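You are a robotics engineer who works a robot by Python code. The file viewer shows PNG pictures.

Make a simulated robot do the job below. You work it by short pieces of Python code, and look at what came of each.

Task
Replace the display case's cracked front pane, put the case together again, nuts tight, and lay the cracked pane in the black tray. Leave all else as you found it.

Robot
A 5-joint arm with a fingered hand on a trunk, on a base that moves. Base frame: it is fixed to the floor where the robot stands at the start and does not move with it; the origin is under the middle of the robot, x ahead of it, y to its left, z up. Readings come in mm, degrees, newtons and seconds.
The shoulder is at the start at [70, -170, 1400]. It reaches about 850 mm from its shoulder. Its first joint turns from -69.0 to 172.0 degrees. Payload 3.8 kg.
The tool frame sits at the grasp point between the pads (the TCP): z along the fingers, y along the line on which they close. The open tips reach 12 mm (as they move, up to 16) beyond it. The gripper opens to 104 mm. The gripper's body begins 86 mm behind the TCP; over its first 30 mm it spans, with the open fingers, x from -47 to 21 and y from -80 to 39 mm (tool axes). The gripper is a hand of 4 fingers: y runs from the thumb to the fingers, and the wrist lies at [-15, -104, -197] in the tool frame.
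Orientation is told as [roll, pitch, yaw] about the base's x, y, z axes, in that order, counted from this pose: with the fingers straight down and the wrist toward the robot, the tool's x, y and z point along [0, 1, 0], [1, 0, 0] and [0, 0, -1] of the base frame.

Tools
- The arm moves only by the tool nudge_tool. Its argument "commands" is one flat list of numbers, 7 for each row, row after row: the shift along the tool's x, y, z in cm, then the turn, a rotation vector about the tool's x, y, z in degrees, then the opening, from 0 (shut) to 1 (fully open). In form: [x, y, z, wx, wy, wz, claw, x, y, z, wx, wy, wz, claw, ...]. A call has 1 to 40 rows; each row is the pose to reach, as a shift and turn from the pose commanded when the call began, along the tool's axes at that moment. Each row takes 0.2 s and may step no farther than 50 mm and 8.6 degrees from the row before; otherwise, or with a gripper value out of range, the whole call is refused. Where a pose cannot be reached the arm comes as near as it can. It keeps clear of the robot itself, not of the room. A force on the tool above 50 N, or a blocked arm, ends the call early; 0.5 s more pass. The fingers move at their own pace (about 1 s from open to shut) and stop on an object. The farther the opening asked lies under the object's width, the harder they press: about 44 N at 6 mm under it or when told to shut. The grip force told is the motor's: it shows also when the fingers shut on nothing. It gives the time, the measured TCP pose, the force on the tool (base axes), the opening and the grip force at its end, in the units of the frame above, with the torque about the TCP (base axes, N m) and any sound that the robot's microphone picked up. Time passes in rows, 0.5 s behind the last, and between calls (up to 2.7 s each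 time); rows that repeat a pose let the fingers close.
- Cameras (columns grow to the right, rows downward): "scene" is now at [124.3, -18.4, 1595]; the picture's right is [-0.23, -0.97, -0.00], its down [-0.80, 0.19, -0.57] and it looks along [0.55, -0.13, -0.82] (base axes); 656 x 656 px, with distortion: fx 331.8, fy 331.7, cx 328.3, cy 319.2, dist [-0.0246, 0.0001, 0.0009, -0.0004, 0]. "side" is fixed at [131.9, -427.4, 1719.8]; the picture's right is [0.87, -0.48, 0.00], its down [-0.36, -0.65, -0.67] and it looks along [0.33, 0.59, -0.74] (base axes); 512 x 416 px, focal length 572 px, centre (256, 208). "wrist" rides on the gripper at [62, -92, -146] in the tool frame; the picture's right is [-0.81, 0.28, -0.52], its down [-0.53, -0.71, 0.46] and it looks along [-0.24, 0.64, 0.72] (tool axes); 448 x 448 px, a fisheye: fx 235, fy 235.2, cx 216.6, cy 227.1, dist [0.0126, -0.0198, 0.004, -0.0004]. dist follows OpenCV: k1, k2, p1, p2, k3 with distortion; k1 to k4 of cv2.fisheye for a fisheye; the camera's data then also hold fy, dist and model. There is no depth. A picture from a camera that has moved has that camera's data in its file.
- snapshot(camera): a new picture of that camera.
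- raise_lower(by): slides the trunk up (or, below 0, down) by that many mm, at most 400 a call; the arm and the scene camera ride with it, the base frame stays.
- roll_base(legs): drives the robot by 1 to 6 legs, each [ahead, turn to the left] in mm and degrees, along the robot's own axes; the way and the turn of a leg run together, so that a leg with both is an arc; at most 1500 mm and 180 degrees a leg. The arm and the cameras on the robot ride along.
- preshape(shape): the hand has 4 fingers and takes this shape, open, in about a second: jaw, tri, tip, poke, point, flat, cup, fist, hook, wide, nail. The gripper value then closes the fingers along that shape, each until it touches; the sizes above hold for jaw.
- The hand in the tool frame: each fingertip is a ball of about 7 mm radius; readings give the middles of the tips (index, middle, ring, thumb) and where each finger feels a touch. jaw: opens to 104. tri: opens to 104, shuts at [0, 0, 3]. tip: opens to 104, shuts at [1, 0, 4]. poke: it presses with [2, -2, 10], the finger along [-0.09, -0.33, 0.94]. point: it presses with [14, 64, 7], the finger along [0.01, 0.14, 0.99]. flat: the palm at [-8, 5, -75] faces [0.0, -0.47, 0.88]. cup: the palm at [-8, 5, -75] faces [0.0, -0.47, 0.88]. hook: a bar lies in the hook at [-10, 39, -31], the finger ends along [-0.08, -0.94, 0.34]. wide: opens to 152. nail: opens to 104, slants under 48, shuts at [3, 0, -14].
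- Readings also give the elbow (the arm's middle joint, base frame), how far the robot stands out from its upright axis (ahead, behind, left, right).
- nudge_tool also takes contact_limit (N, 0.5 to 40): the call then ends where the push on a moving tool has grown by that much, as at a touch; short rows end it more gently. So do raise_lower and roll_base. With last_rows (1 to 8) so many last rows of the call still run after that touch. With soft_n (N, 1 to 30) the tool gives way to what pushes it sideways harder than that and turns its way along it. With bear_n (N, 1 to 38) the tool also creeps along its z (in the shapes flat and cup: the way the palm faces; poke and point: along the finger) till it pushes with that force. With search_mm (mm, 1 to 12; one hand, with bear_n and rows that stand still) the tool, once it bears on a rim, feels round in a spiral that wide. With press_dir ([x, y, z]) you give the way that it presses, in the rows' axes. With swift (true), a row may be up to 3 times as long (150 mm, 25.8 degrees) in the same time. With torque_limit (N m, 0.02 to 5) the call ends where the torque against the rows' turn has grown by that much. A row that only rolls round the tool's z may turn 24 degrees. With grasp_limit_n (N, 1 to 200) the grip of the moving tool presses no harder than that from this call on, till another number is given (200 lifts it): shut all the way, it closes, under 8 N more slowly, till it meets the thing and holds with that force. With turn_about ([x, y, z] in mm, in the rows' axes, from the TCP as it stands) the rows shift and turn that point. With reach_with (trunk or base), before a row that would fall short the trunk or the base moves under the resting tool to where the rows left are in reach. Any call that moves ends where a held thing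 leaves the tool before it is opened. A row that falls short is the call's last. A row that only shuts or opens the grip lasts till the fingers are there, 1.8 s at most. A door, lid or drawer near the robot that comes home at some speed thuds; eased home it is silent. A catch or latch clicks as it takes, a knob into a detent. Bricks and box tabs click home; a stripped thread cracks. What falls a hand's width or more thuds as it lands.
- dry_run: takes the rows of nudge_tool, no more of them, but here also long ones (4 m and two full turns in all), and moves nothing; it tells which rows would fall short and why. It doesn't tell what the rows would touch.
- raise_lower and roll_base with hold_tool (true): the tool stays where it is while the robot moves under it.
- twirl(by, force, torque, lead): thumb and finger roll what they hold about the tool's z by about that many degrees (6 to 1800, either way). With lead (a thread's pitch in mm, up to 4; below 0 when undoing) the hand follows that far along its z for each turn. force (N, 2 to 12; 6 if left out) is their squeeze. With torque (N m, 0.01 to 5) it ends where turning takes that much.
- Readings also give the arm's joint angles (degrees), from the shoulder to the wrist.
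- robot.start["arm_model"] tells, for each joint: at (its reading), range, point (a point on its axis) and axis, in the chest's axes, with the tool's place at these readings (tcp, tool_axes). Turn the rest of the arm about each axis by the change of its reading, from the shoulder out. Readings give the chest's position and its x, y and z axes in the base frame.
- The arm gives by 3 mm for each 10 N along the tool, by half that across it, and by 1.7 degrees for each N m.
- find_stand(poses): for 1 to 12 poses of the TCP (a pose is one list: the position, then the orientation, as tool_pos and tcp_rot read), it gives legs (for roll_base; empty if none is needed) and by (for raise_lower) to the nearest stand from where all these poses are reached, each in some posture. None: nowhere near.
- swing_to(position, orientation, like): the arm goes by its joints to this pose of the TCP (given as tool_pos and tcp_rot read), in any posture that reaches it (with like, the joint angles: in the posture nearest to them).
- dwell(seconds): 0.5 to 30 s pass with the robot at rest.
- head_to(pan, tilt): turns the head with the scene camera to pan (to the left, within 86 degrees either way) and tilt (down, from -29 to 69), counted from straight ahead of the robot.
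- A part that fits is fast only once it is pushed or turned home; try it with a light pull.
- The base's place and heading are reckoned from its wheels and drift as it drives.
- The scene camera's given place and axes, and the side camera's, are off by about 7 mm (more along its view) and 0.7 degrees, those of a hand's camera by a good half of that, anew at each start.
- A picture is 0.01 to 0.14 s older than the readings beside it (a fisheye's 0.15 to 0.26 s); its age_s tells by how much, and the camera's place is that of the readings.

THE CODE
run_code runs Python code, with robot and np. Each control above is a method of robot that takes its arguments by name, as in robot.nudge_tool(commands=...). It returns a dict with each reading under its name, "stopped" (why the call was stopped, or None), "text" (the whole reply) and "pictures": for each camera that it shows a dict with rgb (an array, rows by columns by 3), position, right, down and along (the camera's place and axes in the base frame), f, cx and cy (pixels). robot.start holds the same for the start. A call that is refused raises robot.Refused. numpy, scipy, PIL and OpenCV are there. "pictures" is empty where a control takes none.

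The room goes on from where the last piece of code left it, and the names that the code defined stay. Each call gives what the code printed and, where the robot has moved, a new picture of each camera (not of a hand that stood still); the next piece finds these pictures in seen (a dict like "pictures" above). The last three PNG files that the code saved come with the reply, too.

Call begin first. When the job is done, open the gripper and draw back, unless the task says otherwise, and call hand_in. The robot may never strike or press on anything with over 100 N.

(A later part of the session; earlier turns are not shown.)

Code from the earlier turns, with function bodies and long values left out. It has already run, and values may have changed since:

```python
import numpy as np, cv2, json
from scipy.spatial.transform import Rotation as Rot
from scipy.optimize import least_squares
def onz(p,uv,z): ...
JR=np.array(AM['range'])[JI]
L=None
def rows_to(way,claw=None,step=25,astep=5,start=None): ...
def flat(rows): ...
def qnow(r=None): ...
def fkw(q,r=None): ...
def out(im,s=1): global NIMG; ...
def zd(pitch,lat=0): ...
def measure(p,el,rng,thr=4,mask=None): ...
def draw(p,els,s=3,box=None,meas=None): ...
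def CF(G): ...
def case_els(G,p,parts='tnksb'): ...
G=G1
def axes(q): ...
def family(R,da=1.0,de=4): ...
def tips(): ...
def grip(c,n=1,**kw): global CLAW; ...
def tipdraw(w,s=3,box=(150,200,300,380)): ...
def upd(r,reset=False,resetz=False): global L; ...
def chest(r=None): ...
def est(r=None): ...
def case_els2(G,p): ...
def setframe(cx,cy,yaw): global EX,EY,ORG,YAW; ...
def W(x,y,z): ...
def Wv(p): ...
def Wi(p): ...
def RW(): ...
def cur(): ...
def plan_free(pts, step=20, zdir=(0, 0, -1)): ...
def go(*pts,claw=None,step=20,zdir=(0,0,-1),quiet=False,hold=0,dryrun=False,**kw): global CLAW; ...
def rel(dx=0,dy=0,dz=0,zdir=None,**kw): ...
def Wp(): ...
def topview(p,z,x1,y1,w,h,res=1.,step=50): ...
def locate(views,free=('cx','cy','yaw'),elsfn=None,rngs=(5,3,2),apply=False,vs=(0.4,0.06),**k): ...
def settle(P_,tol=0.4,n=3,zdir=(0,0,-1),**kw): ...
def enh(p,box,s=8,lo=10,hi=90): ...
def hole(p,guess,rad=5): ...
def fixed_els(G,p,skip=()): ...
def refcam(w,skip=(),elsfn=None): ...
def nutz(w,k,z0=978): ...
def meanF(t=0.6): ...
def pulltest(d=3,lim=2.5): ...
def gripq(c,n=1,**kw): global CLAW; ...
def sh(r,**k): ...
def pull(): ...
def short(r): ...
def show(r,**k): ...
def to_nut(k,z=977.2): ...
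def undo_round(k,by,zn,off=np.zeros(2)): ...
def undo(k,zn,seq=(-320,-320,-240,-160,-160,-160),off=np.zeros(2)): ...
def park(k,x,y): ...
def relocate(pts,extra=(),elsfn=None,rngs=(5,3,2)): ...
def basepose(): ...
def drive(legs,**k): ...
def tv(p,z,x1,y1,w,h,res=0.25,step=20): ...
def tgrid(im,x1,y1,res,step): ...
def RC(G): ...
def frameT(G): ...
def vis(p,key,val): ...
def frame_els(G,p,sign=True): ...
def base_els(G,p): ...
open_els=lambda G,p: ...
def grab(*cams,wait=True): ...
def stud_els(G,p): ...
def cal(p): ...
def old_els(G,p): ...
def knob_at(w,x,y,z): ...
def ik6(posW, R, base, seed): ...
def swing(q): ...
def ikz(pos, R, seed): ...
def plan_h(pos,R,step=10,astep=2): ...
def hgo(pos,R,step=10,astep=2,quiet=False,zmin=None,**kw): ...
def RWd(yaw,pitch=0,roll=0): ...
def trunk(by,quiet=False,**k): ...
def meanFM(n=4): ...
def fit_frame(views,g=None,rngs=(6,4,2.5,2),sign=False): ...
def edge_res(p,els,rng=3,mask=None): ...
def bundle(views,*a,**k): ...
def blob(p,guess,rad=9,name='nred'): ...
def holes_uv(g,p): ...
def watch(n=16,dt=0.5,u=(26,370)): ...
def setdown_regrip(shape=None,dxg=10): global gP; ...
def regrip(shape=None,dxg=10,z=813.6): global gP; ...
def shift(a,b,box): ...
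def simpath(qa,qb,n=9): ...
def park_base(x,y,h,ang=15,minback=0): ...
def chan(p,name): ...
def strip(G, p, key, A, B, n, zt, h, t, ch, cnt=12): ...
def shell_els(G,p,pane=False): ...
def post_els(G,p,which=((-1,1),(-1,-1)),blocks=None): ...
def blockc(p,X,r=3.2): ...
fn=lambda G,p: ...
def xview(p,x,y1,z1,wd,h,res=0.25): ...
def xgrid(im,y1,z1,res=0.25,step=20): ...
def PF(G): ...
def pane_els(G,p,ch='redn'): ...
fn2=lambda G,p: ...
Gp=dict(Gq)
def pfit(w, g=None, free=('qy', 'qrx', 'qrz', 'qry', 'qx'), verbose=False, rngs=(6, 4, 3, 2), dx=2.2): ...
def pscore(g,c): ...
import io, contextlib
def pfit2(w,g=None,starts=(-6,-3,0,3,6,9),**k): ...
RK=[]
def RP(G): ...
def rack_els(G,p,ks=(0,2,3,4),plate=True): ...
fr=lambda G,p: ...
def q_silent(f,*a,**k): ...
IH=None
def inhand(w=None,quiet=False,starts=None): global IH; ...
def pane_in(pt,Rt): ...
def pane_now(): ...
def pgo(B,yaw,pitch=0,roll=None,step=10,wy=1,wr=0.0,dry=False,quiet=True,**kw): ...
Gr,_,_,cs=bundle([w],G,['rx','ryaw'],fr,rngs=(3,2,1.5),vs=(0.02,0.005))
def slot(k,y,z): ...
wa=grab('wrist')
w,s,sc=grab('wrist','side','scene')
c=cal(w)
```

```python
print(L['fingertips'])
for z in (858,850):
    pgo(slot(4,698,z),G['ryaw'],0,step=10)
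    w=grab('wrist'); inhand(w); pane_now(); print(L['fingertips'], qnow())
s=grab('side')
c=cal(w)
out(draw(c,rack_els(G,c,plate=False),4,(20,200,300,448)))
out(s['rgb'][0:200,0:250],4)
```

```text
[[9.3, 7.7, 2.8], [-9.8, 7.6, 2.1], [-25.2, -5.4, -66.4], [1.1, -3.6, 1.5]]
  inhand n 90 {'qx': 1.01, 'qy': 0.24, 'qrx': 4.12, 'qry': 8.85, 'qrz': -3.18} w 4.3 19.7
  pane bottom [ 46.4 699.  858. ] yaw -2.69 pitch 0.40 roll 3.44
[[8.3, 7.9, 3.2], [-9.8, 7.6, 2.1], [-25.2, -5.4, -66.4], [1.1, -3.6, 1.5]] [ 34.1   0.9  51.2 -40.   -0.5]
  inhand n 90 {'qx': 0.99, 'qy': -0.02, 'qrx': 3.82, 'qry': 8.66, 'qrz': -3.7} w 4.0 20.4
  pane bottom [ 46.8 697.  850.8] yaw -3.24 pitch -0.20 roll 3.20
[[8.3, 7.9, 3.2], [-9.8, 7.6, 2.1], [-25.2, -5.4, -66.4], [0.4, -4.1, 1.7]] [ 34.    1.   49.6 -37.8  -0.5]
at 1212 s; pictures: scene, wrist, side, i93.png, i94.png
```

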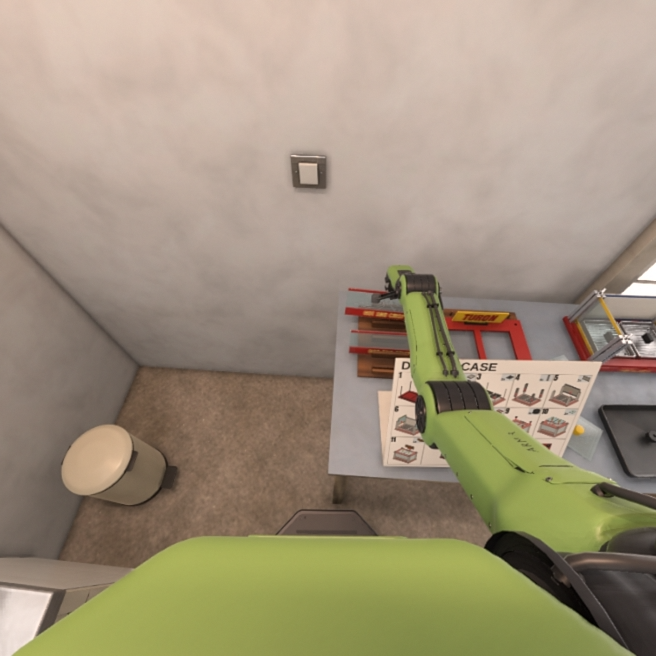

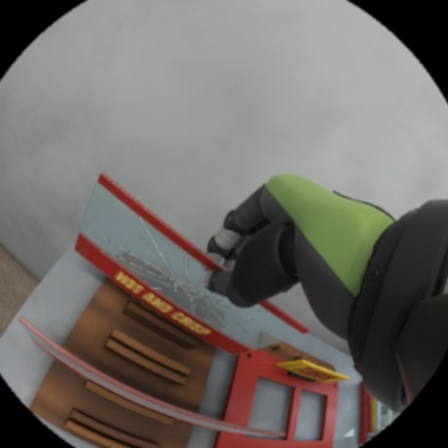

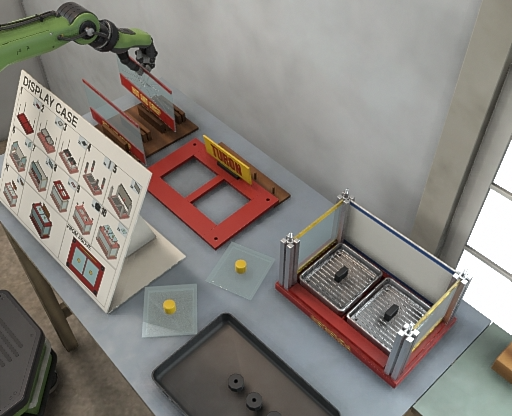

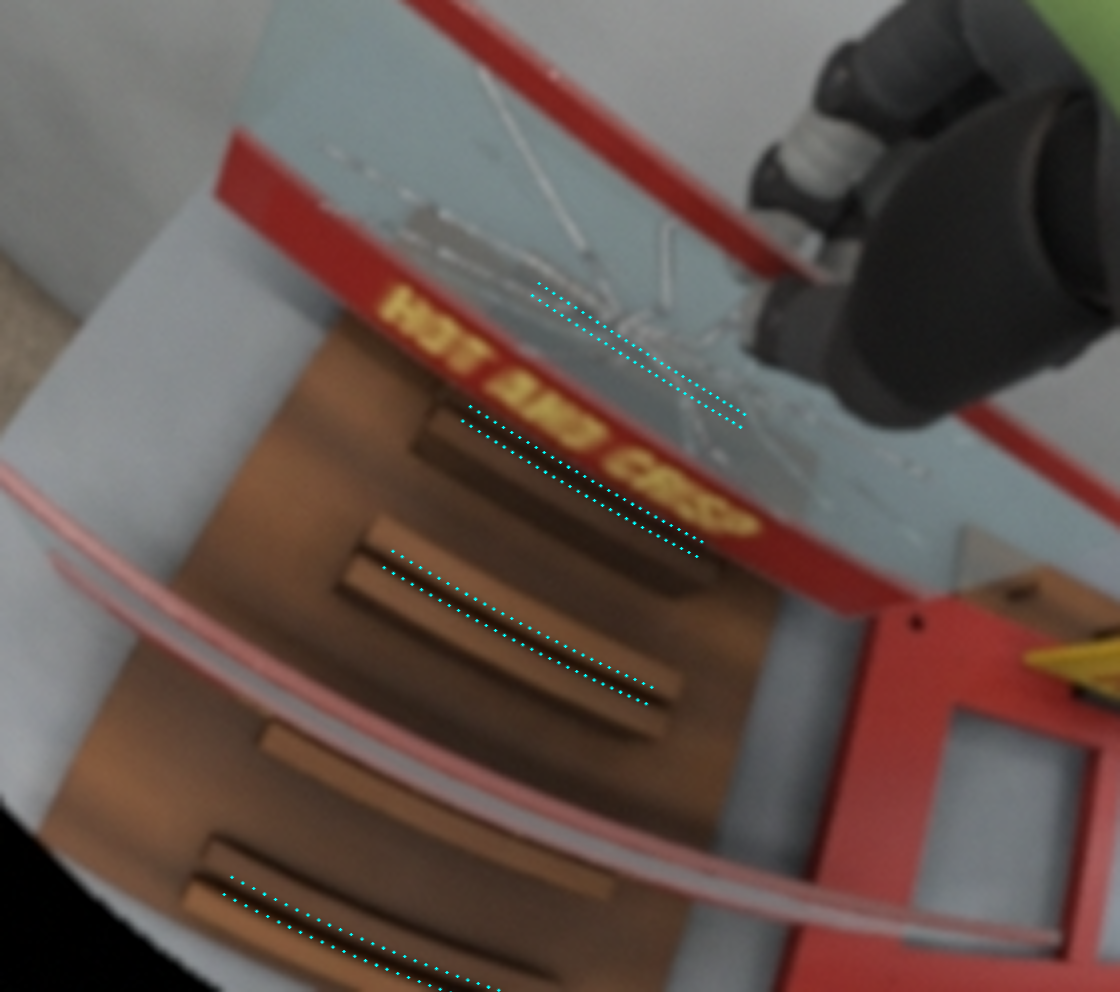

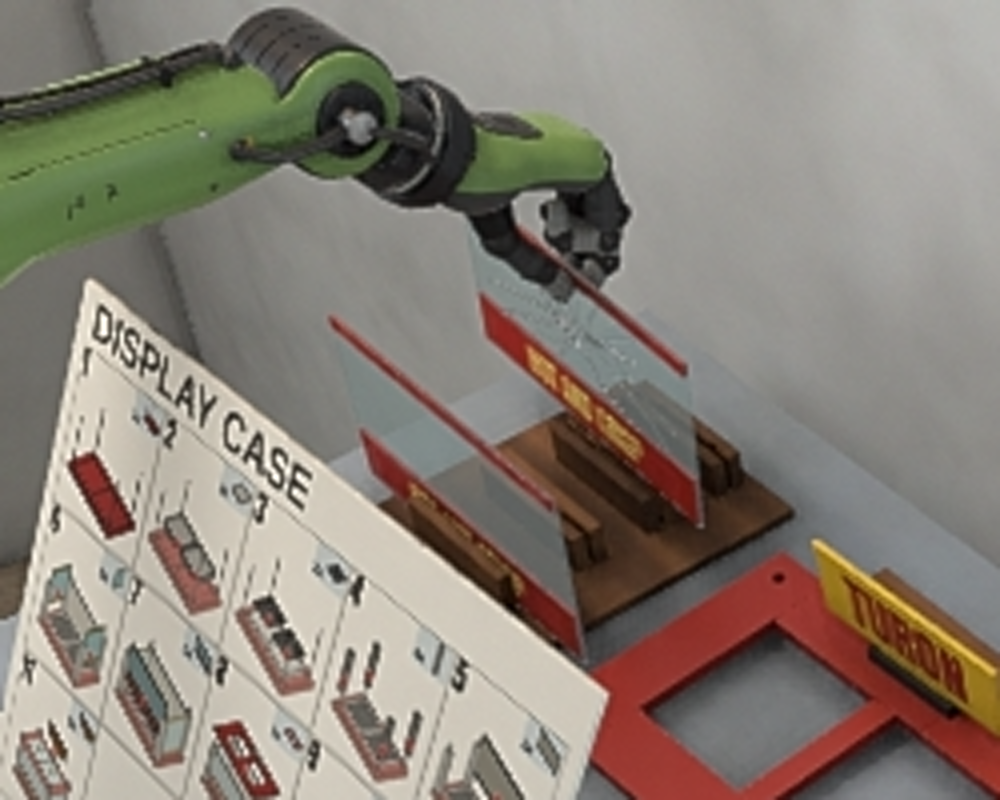

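```python
pgo(slot(4,697,842),G['ryaw'],0,step=10,contact_limit=2.5,quiet=False)
w=grab('wrist'); inhand(w); pane_now()
pgo(slot(4,697,826),G['ryaw'],0,step=2,contact_limit=2.5,quiet=False)
w,s=grab('wrist','side'); inhand(w); pane_now(); print(Wv(L['mean force']))
c=cal(w)
out(draw(c,rack_els(G,c,plate=False,ks=(0,2,4)),4,(20,200,300,448)))
out(s['rgb'][0:200,0:250],4)
```

```text
t 1213.2 W [ 46.9 692.2 949. ] rot [-1.2 -8.9  0.7] F [ 0.2  0.3 -0.4] M [ 0.02 -0.01  0.01] w 4.1 g 20.1 q [35.0, 0.9, 46.1, -35.2, -0.5] zc 1462.4   
  inhand n 90 {'qx': 0.94, 'qy': 0.1, 'qrx': 3.19, 'qry': 8.46, 'qrz': -4.19} w 4.1 19.7
  pane bottom [ 49.1 697.2 842.9] yaw -3.63 pitch -0.50 roll 2.70
t 1215.9 W [ 45.5 692.6 930.2] rot [-1.9 -7.9  1.6] F [ 0.2  0.  -0.4] M [0.   0.01 0.01] w 3.4 g 19.5 q [36.7, 0.8, 40.3, -32.0, -1.8] zc 1458.4   
  inhand n 75 {'qx': 0.76, 'qy': 0.32, 'qrx': 2.42, 'qry': 7.48, 'qrz': -4.03} w 3.4 19.9
  pane bottom [ 47.5 694.8 824. ] yaw -2.60 pitch -0.58 roll 1.07
[ 0.16 -0.15 -1.  ]
at 1216 s; pictures: scene, wrist, side, i95.png, i96.png
```

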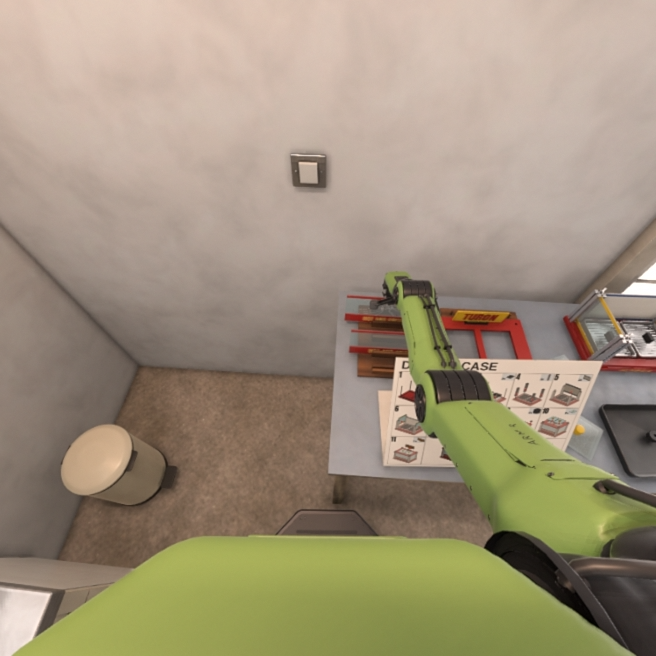

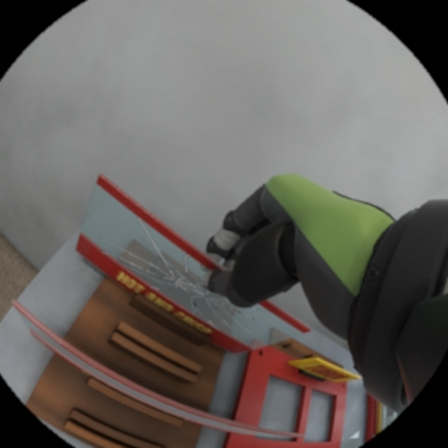

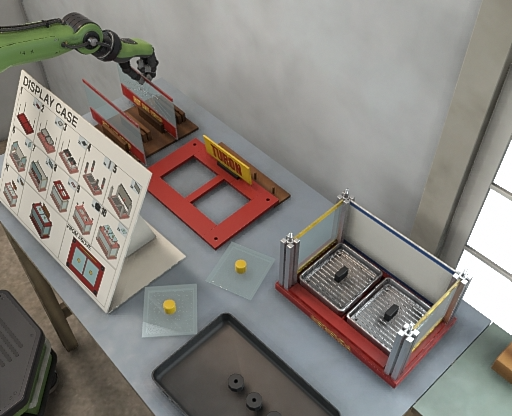

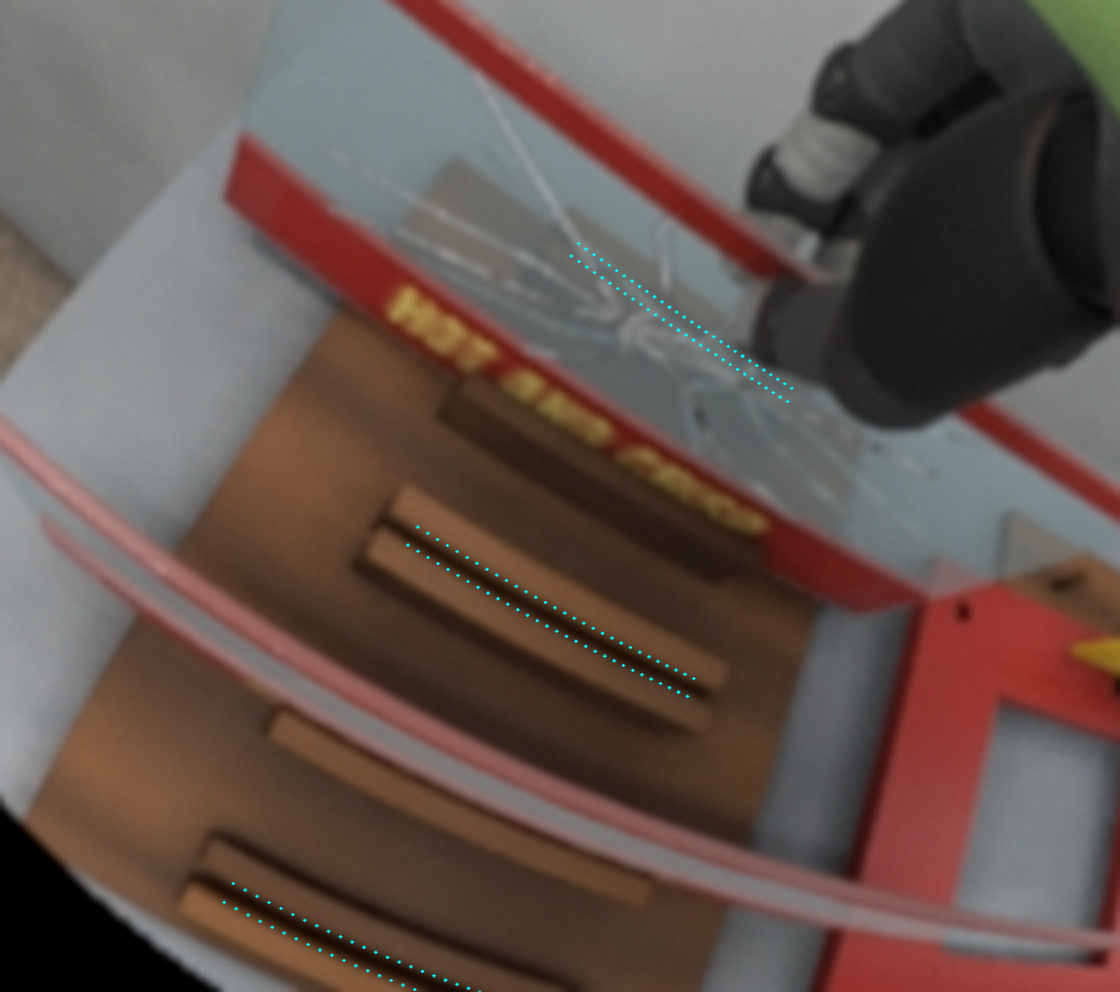

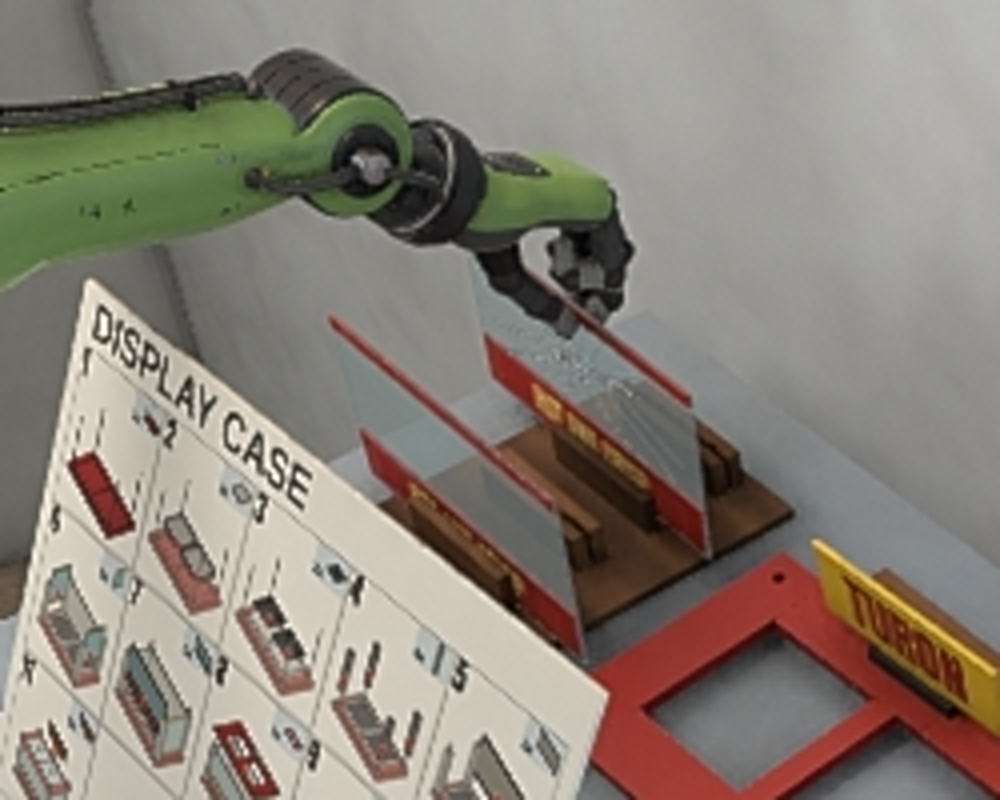

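```python
pgo(slot(4,690,814),G['ryaw'],0,step=3,contact_limit=2.5,quiet=False)
pgo(slot(4,690,803),G['ryaw'],0,step=1.5,contact_limit=2.5,quiet=False)
w,s=grab('wrist','side'); inhand(w); pane_now(); print(Wv(L['mean force']),Wp())
out(w['rgb'][150:448,0:330],3)
out(s['rgb'][0:200,0:250],4)
```

```text
t 1217.7 W [ 45.7 688.  920.2] rot [-2.2 -7.4  1.5] F [ 0.5 -0.5 -0.6] M [ 0.01 -0.02  0.04] w 3.6 g 19.5 q [38.3, 1.1, 35.5, -29.4, -1.8] zc 1458.4   
t 1218.9 W [ 46.  688.5 919.4] rot [-2.2 -7.4  1.5] F [-0.3  0.6  0.6] M [ 0.    0.01 -0.01] w 2.6 g 20.3 q [38.6, 1.1, 34.8, -29.0, -1.8] zc 1458.4 STOP: stopped in row 3: the force on the tool changed by as much a 
  inhand n 74 {'qx': 0.57, 'qy': 0.86, 'qrx': 1.59, 'qry': 6.96, 'qrz': -4.18} w 2.6 20.0
  pane bottom [ 47.6 689.2 812.8] yaw -2.87 pitch -0.57 roll -0.02
[-0.19 -0.16  1.02] [ 46.03 688.38 919.43]
at 1219 s; pictures: scene, wrist, side, i97.png, i98.png
```

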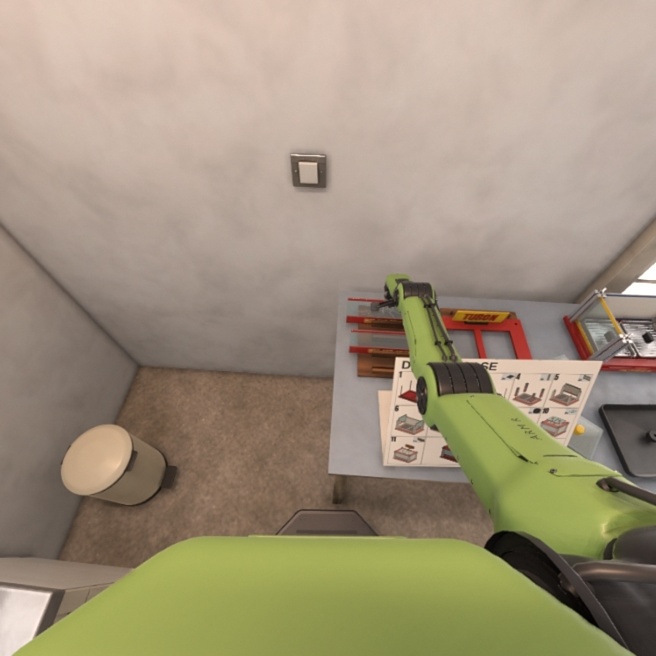

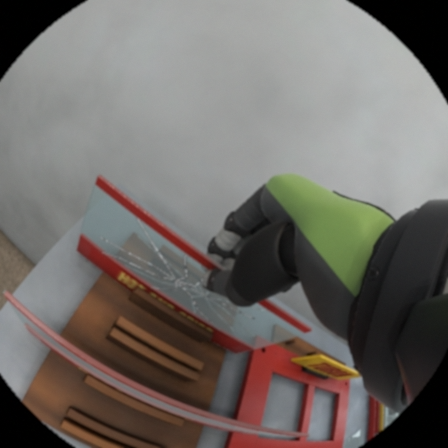

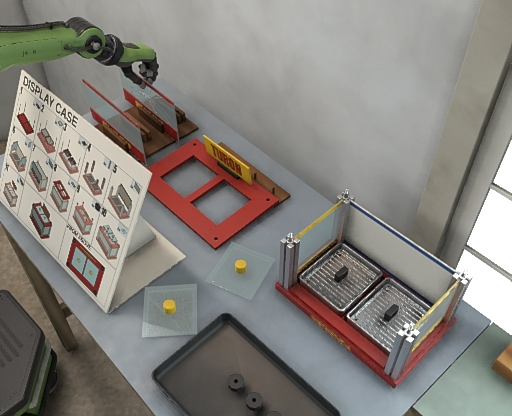

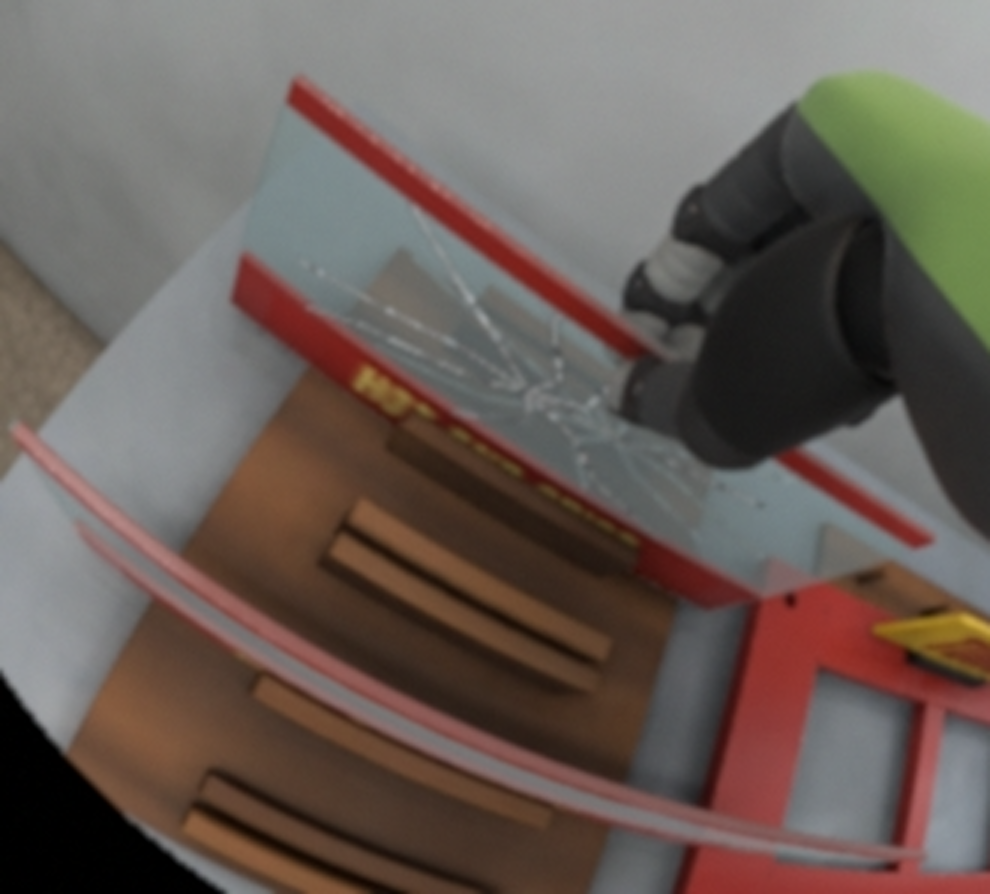

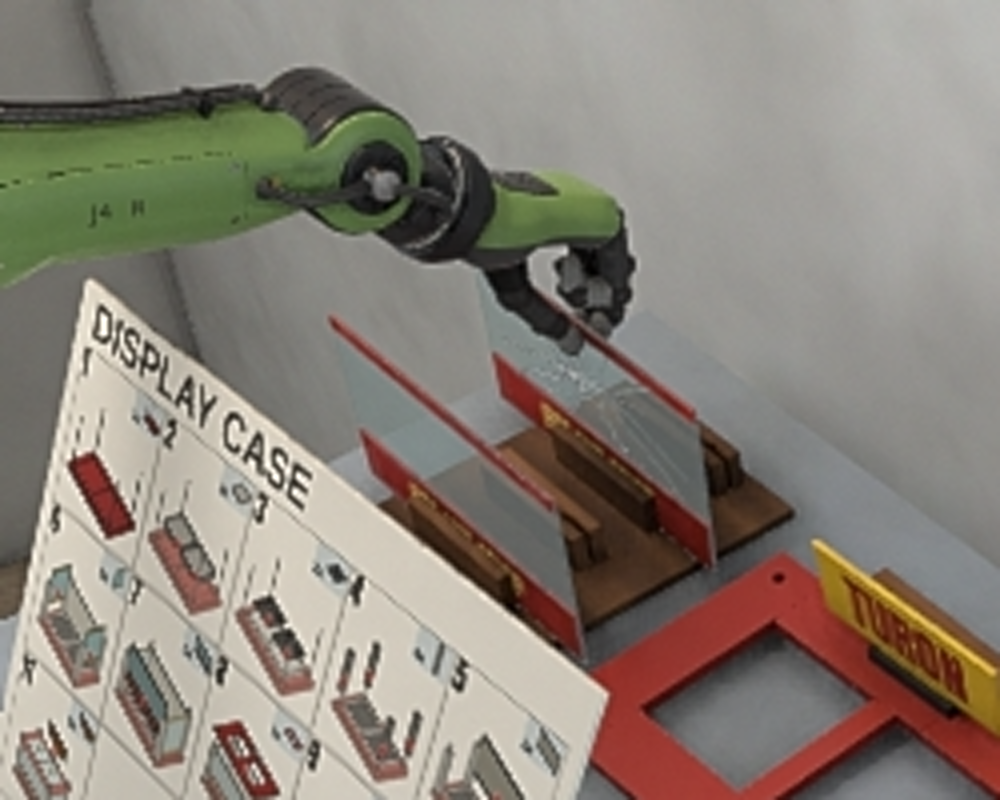

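```python
grip(0.3)
w=grab('wrist'); inhand(w); pane_now()
P0=Wp().copy()
go(W(47,P0[1],975),zdir=zd(2),step=10)
show(robot.preshape(shape='jaw')); grip(0.3)
w,s=grab('wrist','side'); out(w['rgb'][150:448,0:330],3)
out(s['rgb'][0:200,0:250],4)
print(L['fingertips'])
```

```text
t 1221.0 W [ 46.3 688.4 919.5] rot [-2.2 -7.4  1.5] F [-0.1  0.1 -1.1] M [ 0.01 -0.02  0.02] w 29.8 g 0.0 q [38.6, 1.1, 34.8, -28.9, -1.8] zc 1458.4   {'mean force': [-0.09, -0.19, 0.19]}
  inhand n 74 {'qx': 0.47, 'qy': 0.88, 'qrx': 1.6, 'qry': 6.74, 'qrz': -4.13} w 29.8 0.0
  pane bottom [ 48.3 689.2 812.9] yaw -2.86 pitch -0.83 roll -0.02
t 1223.0 W [ 46.3 688.3 974.9] rot [ 0.1 -2.2 -1.5] F [-0.2  0.3 -0.5] M [-0.02  0.01 -0.01] w 29.8 g 0.1 q [38.1, 1.3, 49.5, -48.4, 1.8] zc 1458.4   
t 1223.9 W [ 45.7 688.  974.5] rot [ 0.1 -2.2 -1.5] F [ 0.   0.4 -0.1] M [-0.   -0.01 -0.01] w 99.2 g 0.0 q [38.1, 1.3, 49.4, -48.3, 1.8] zc 1458.4   
t 1225.6 W [ 45.7 688.  974.5] rot [ 0.1 -2.2 -1.5] F [-0.1 -0.2  0. ] M [ 0.01 -0.   -0.03] w 29.4 g 0.0 q [38.1, 1.3, 49.4, -48.3, 1.8] zc 1458.4   {'mean force': [-0.1, 0.01, -0.24]}
[[6.9, 21.8, 4.7], [-11.3, 23.6, 3.8], [-27.5, 23.4, -0.4], [0.2, -23.2, 3.4]]
at 1226 s; pictures: scene, wrist, side, i99.png, i100.png
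```

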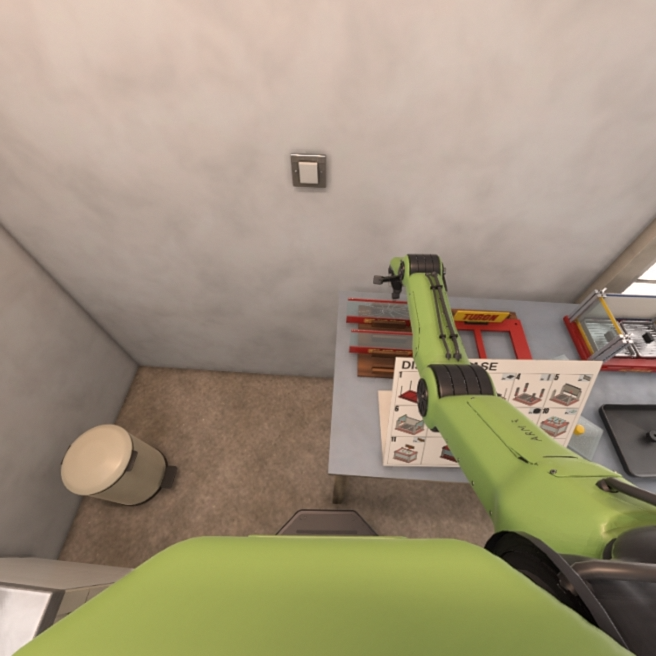

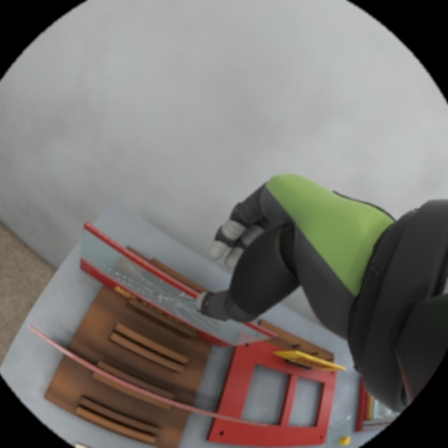

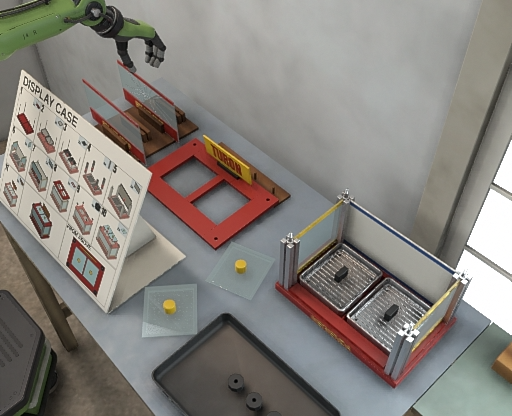

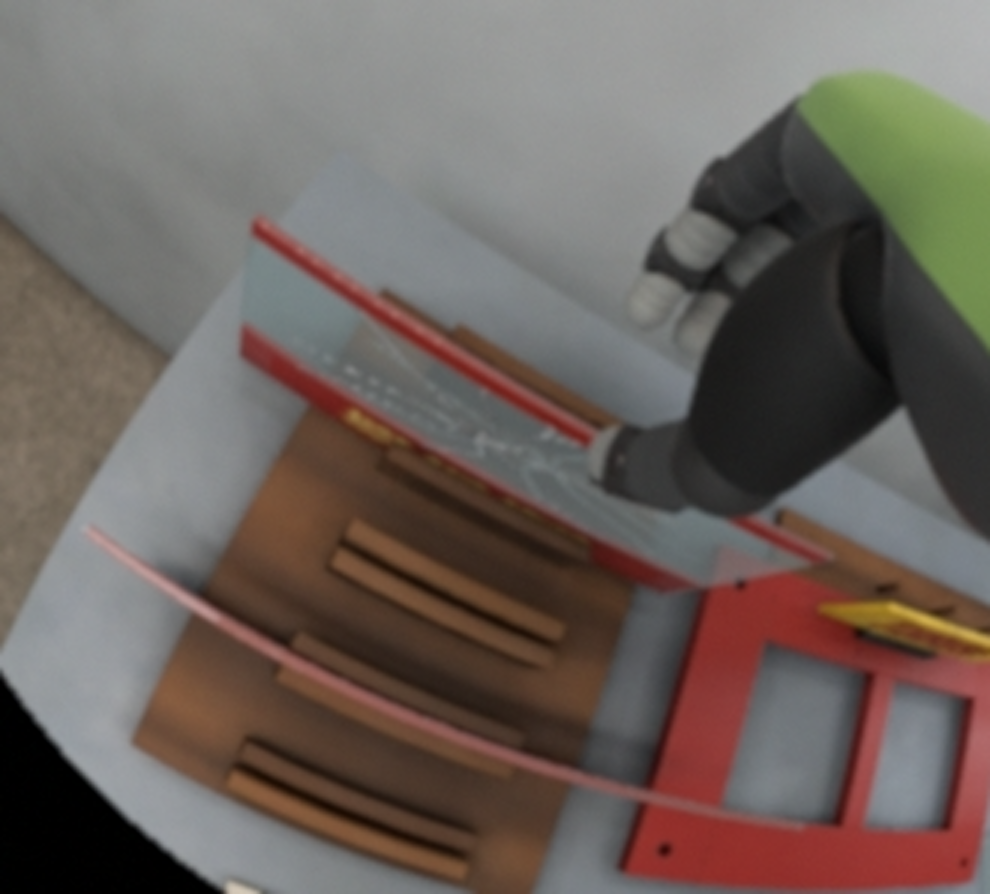

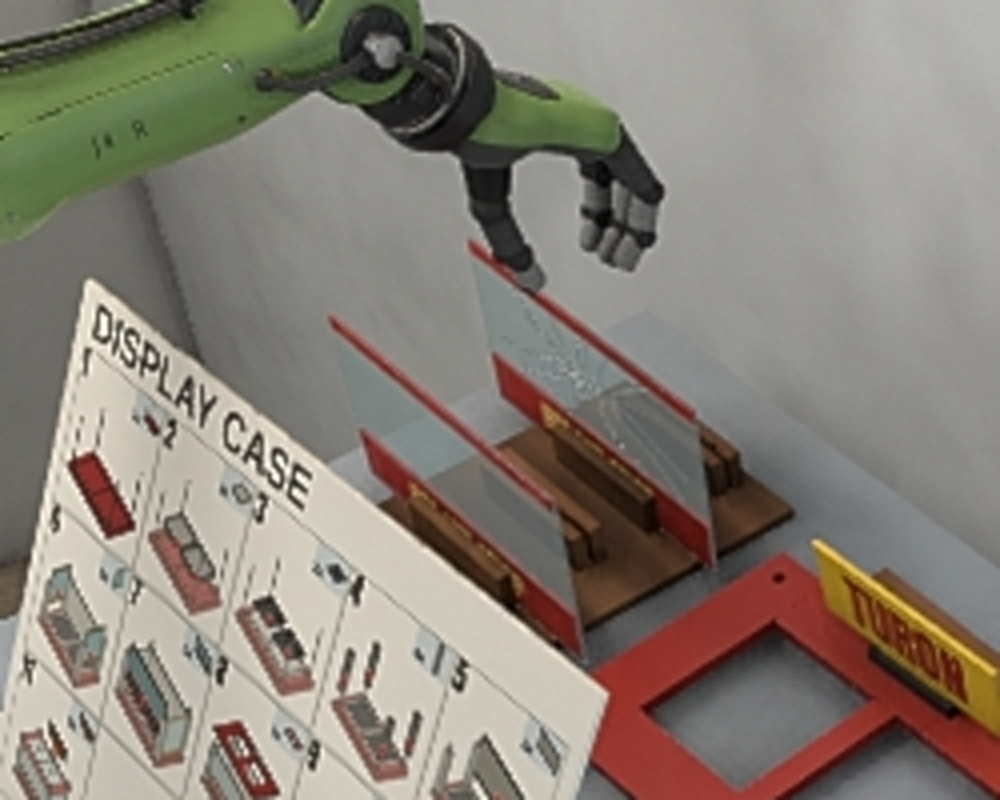

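```python
go(W(45.5,689,917),zdir=zd(2),step=10,contact_limit=4); settle(W(45.5,689,917),zdir=zd(2))
gripq(0.16); grip(0.0,grasp_limit_n=8); print(L['fingertips'],L.get('touch'))
def setdepth(bottom=812.8):
    # set q0 so that the pane's bottom is at the known height
    Gp['q0']=-(120-(Wp()[2]-bottom)); 
    if IH: IH['g']['q0']=Gp['q0']
Gp['qH']=119.3
setdepth(812.8+0.7)
inhand(); pane_now()
rel(dz=12,zdir=zd(2),contact_limit=4,step=4)
for i in range(6):
    upd(robot.dwell(seconds=2)); inhand(); print('    ',L['fingertips'],Wv(L['mean force']).round(1))
```

```text
t 1228.8 W [ 46.6 689.3 917.5] rot [ 0.2 -1.8 -1.5] F [-0.1  0.   0.7] M [ 0.03  0.   -0.02] w 29.4 g 0.1 q [45.6, 1.1, 23.1, -30.0, 1.6] zc 1458.4   
at [ 44.7 688.3 916.3] [ 0.3 -2.  -1.6]
t 1232.9 W [ 45.8 688.2 916.8] rot [ 0.1 -2.1 -1.4] F [0.9 0.4 0. ] M [-0.    0.03  0.07] w 0.1 g 7.8 q [44.7, 1.2, 24.6, -30.2, 1.5] zc 1458.4   {'mean force': [0.4, 0.17, 0.01]}
[[5.9, 6.5, 4.1], [-11.2, 5.5, 4.1], [-27.5, 5.7, 0.9], [-0.2, -7.5, 3.6]] [[6.2, 0.4, 5.0], [-10.9, 0.6, 4.2], [-27.5, -0.7, 0.3], [0.8, -2.0, 3.3]]
  inhand n 74 {'qx': -1.68, 'qy': 0.36, 'qrx': -0.17, 'qry': -0.48, 'qrz': -1.28} w 0.4 7.9
  pane bottom [ 47.8 689.3 813.4] yaw -2.61 pitch -2.48 roll 0.00
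t 1234.4 W [ 44.8 688.7 928.5] rot [ 0.1 -2.1 -1.4] F [ 0.4  0.2 -1.8] M [ 0.01 -0.03  0.05] w 0.0 g 7.5 q [41.7, 1.2, 33.1, -35.7, 1.6] zc 1458.4   
  inhand n 78 {'qx': -1.78, 'qy': 0.26, 'qrx': -0.09, 'qry': -0.84, 'qrz': -1.27} w 0.0 8.0
     [[5.9, 6.5, 4.1], [-11.1, 6.5, 4.8], [-27.0, 5.8, 0.6], [-0.9, -6.7, 2.7]] [-0.   0.3 -1.2]
  inhand n 76 {'qx': -2.34, 'qy': 0.27, 'qrx': -0.69, 'qry': -0.97, 'qrz': -1.22} w 0.0 8.1
     [[6.8, 5.9, 4.2], [-10.8, 6.1, 3.7], [-27.0, 5.8, 0.6], [0.3, -7.9, 2.9]] [ 0.4  0.1 -0.6]
  inhand n 76 {'qx': -2.29, 'qy': 0.07, 'qrx': -0.54, 'qry': -0.95, 'qrz': -1.24} w 0.0 8.3
     [[6.3, 6.5, 4.0], [-10.8, 6.1, 3.7], [-27.0, 5.8, 0.6], [-0.1, -7.3, 3.1]] [-0.1  0.4 -0.9]
  inhand n 76 {'qx': -2.29, 'qy': 0.03, 'qrx': -0.54, 'qry': -0.96, 'qrz': -1.21} w 0.0 7.9
     [[6.3, 6.5, 4.0], [-10.8, 6.1, 3.7], [-27.0, 5.8, 0.6], [-0.1, -7.3, 3.1]] [ 0.1  0.1 -1.4]
  inhand n 77 {'qx': -2.3, 'qy': 0.05, 'qrx': -0.56, 'qry': -0.96, 'qrz': -1.23} w 0.0 7.8
     [[6.3, 6.5, 4.0], [-10.8, 6.1, 3.7], [-27.0, 5.8, 0.6], [-0.1, -7.3, 3.1]] [ 0.4 -0.5 -0.6]
  inhand n 76 {'qx': -2.29, 'qy': 0.01, 'qrx': -0.53, 'qry': -0.95, 'qrz': -1.21} w 0.0 8.2
     [[6.3, 6.5, 4.0], [-10.8, 6.1, 3.7], [-27.0, 5.8, 0.6], [-0.1, -7.3, 3.1]] [ 0.4  0.2 -1. ]
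at 1249 s; pictures: scene, wrist, side
```

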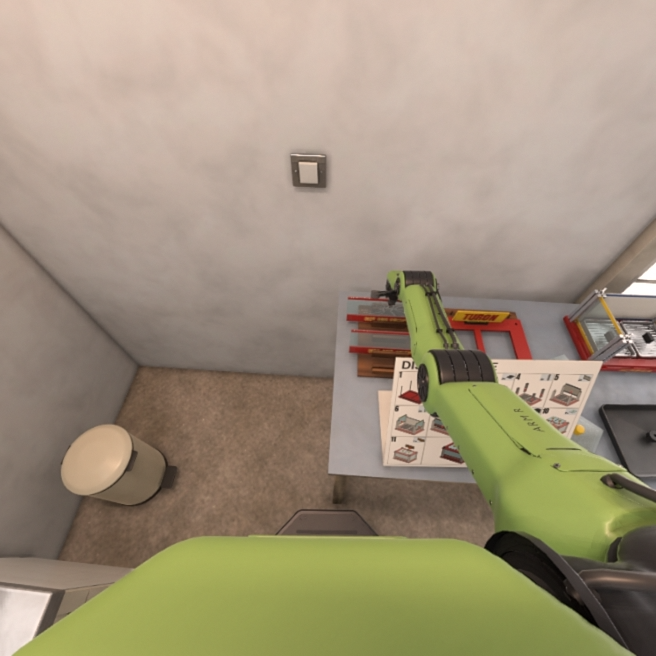

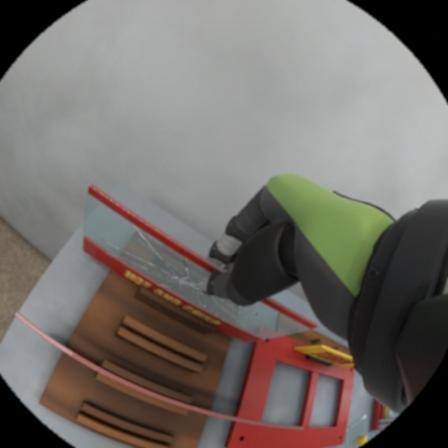

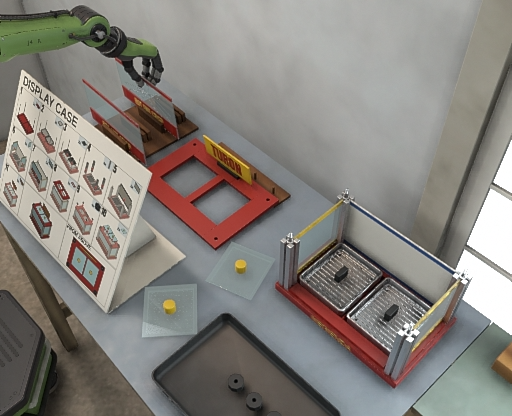

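```python
rel(dz=20,zdir=zd(2),contact_limit=4,step=5)
for i in range(12):
    upd(robot.dwell(seconds=2)); inhand(); print('    ',L['fingertips'])
    if IH['n']<60: break
pane_now()
c=IH['c']; out(draw(c,fn2(IH['g'],c),3,(40,160,340,380)))
```

```text
t 1250.6 W [ 45.  687.3 948.1] rot [ 0.1 -2.  -1.5] F [-0.1 -0.6 -0.5] M [-0.01  0.01 -0.04] w 0.0 g 8.2 q [39.5, 1.3, 41.5, -42.0, 1.7] zc 1458.4   
  inhand n 90 {'qx': -1.84, 'qy': 0.52, 'qrx': -1.47, 'qry': 1.25, 'qrz': -6.43} w 0.0 8.2
     [[7.3, 7.0, 4.1], [-11.0, 5.7, 3.7], [-26.6, 3.8, 0.5], [0.7, -7.5, 2.7]]
  inhand n 90 {'qx': -1.75, 'qy': 0.42, 'qrx': -1.36, 'qry': 1.32, 'qrz': -6.24} w 0.0 7.5
     [[7.3, 7.0, 4.1], [-12.1, 5.2, 3.7], [-26.6, 3.8, 0.5], [0.0, -7.2, 3.6]]
  inhand n 91 {'qx': -1.77, 'qy': 0.35, 'qrx': -1.3, 'qry': 1.29, 'qrz': -6.21} w 0.0 8.7
     [[7.3, 7.0, 4.1], [-12.1, 5.2, 3.7], [-26.6, 3.8, 0.5], [0.0, -7.2, 3.6]]
  inhand n 91 {'qx': -1.75, 'qy': 0.34, 'qrx': -1.3, 'qry': 1.31, 'qrz': -6.2} w 0.0 8.4
     [[7.3, 7.0, 4.1], [-12.1, 5.2, 3.7], [-26.6, 3.8, 0.5], [0.0, -7.2, 3.6]]
  inhand n 91 {'qx': -1.69, 'qy': 0.38, 'qrx': -1.21, 'qry': 1.26, 'qrz': -6.29} w 0.0 7.8
     [[7.3, 7.0, 4.1], [-10.8, 5.5, 4.2], [-28.5, 3.5, 0.5], [0.0, -7.2, 3.6]]
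  inhand n 91 {'qx': -1.84, 'qy': 0.14, 'qrx': -1.14, 'qry': 1.37, 'qrz': -6.56} w 0.0 7.9
     [[7.3, 7.0, 4.1], [-10.8, 5.5, 4.2], [-28.5, 3.5, 0.5], [0.0, -7.2, 3.6]]
  inhand n 91 {'qx': -1.84, 'qy': 0.14, 'qrx': -1.15, 'qry': 1.39, 'qrz': -6.56} w 0.0 8.0
     [[7.3, 7.0, 4.1], [-10.8, 5.5, 4.2], [-28.5, 3.5, 0.5], [0.0, -7.2, 3.6]]
  inhand n 91 {'qx': -1.81, 'qy': 0.36, 'qrx': -1.7, 'qry': 1.27, 'qrz': -6.88} w 0.0 7.8
     [[7.3, 7.0, 4.1], [-10.8, 5.5, 4.2], [-28.5, 3.5, 0.5], [0.0, -7.2, 3.6]]
  inhand n 91 {'qx': -1.8, 'qy': 0.37, 'qrx': -1.7, 'qry': 1.2, 'qrz': -6.88} w 0.0 7.9
     [[7.3, 7.0, 4.1], [-10.8, 5.5, 4.2], [-28.5, 3.5, 0.5], [0.0, -7.2, 3.6]]
  inhand n 91 {'qx': -1.8, 'qy': 0.35, 'qrx': -1.69, 'qry': 1.22, 'qrz': -6.87} w 0.0 8.6
     [[7.3, 7.0, 4.1], [-10.8, 5.5, 4.2], [-28.5, 3.5, 0.5], [0.0, -7.2, 3.6]]
  inhand n 91 {'qx': -1.8, 'qy': 0.32, 'qrx': -1.67, 'qry': 1.22, 'qrz': -6.86} w 0.0 8.2
     [[7.3, 7.0, 4.1], [-10.8, 5.5, 4.2], [-28.5, 3.5, 0.5], [0.0, -7.2, 3.6]]
  inhand n 90 {'qx': -1.57, 'qy': 0.6, 'qrx': -0.91, 'qry': 2.45, 'qrz': -6.48} w 0.0 7.7
     [[7.3, 7.0, 4.1], [-10.8, 5.5, 4.2], [-26.9, 3.8, 0.2], [0.0, -7.2, 3.6]]
  pane bottom [ 42.4 688.  845.2] yaw -7.96 pitch 0.46 roll -0.57
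at 1281 s; pictures: scene, wrist, side, i101.png
```

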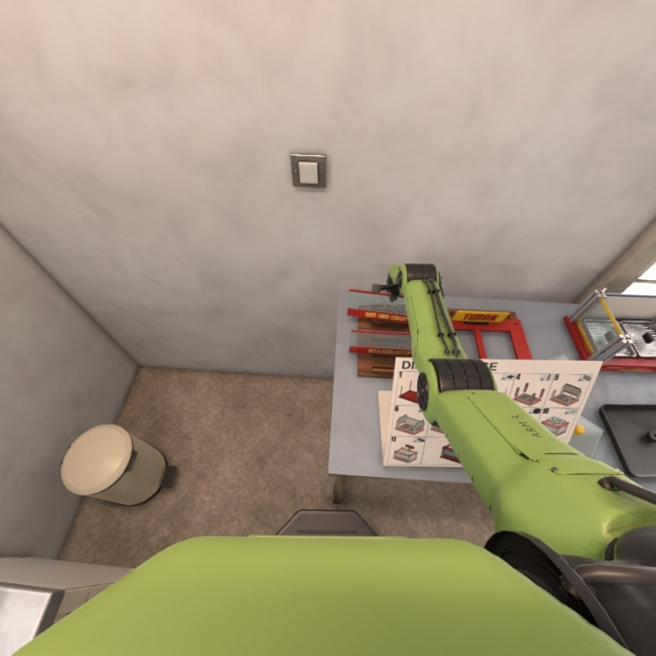

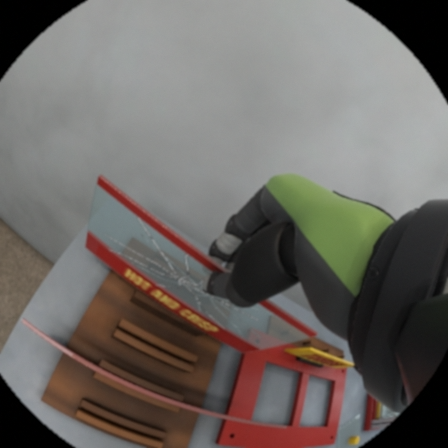

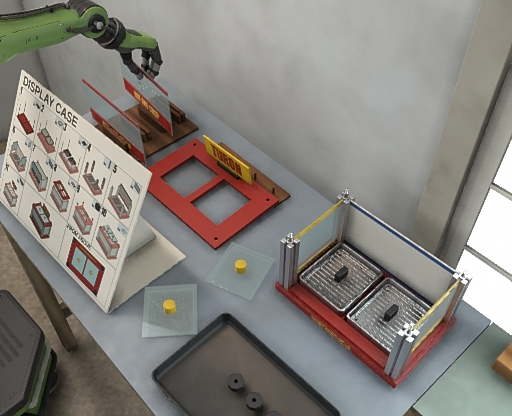

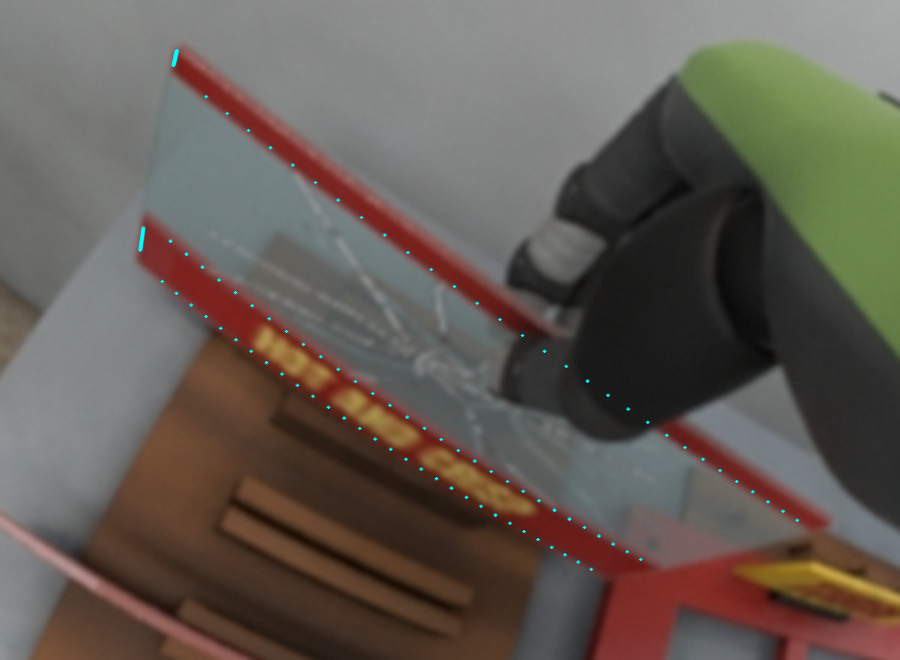

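```python
rel(dz=40,zdir=zd(2),step=20,quiet=True); inhand()
rel(dx=-20,zdir=zd(2),step=20,quiet=True); inhand()
pgo(slot(4,686,860),G['ryaw'],0,step=10); inhand(); pane_now()
pgo(slot(4,686,848),G['ryaw'],0,step=10); inhand(); B,y,p,r=pane_now(); print(slot(4,686,848))
c=cal(IH['w']); out(draw(c,rack_els(G,c,plate=False),4,(20,200,300,448)))
```

```text
inhand n 86 {'qx': -1.5, 'qy': -0.2, 'qrx': -0.94, 'qry': 3.44, 'qrz': -6.15} w 0.0 8.1
  inhand n 86 {'qx': -1.59, 'qy': 0.55, 'qrx': -0.95, 'qry': 3.19, 'qrz': -6.55} w 0.0 8.1
  inhand n 89 {'qx': -2.03, 'qy': 0.18, 'qrx': -1.55, 'qry': 3.55, 'qrz': -6.32} w 0.0 8.0
  pane bottom [ 45.4 684.6 860.9] yaw -2.43 pitch 0.53 roll -4.81
  inhand n 90 {'qx': -1.99, 'qy': 0.24, 'qrx': -1.62, 'qry': 3.57, 'qrz': -6.32} w 0.0 8.2
  pane bottom [ 45.3 684.9 847. ] yaw -2.31 pitch 0.11 roll -4.74
[ 46.27 686.   848.  ]
at 1286 s; pictures: scene, wrist, side, i102.png
```

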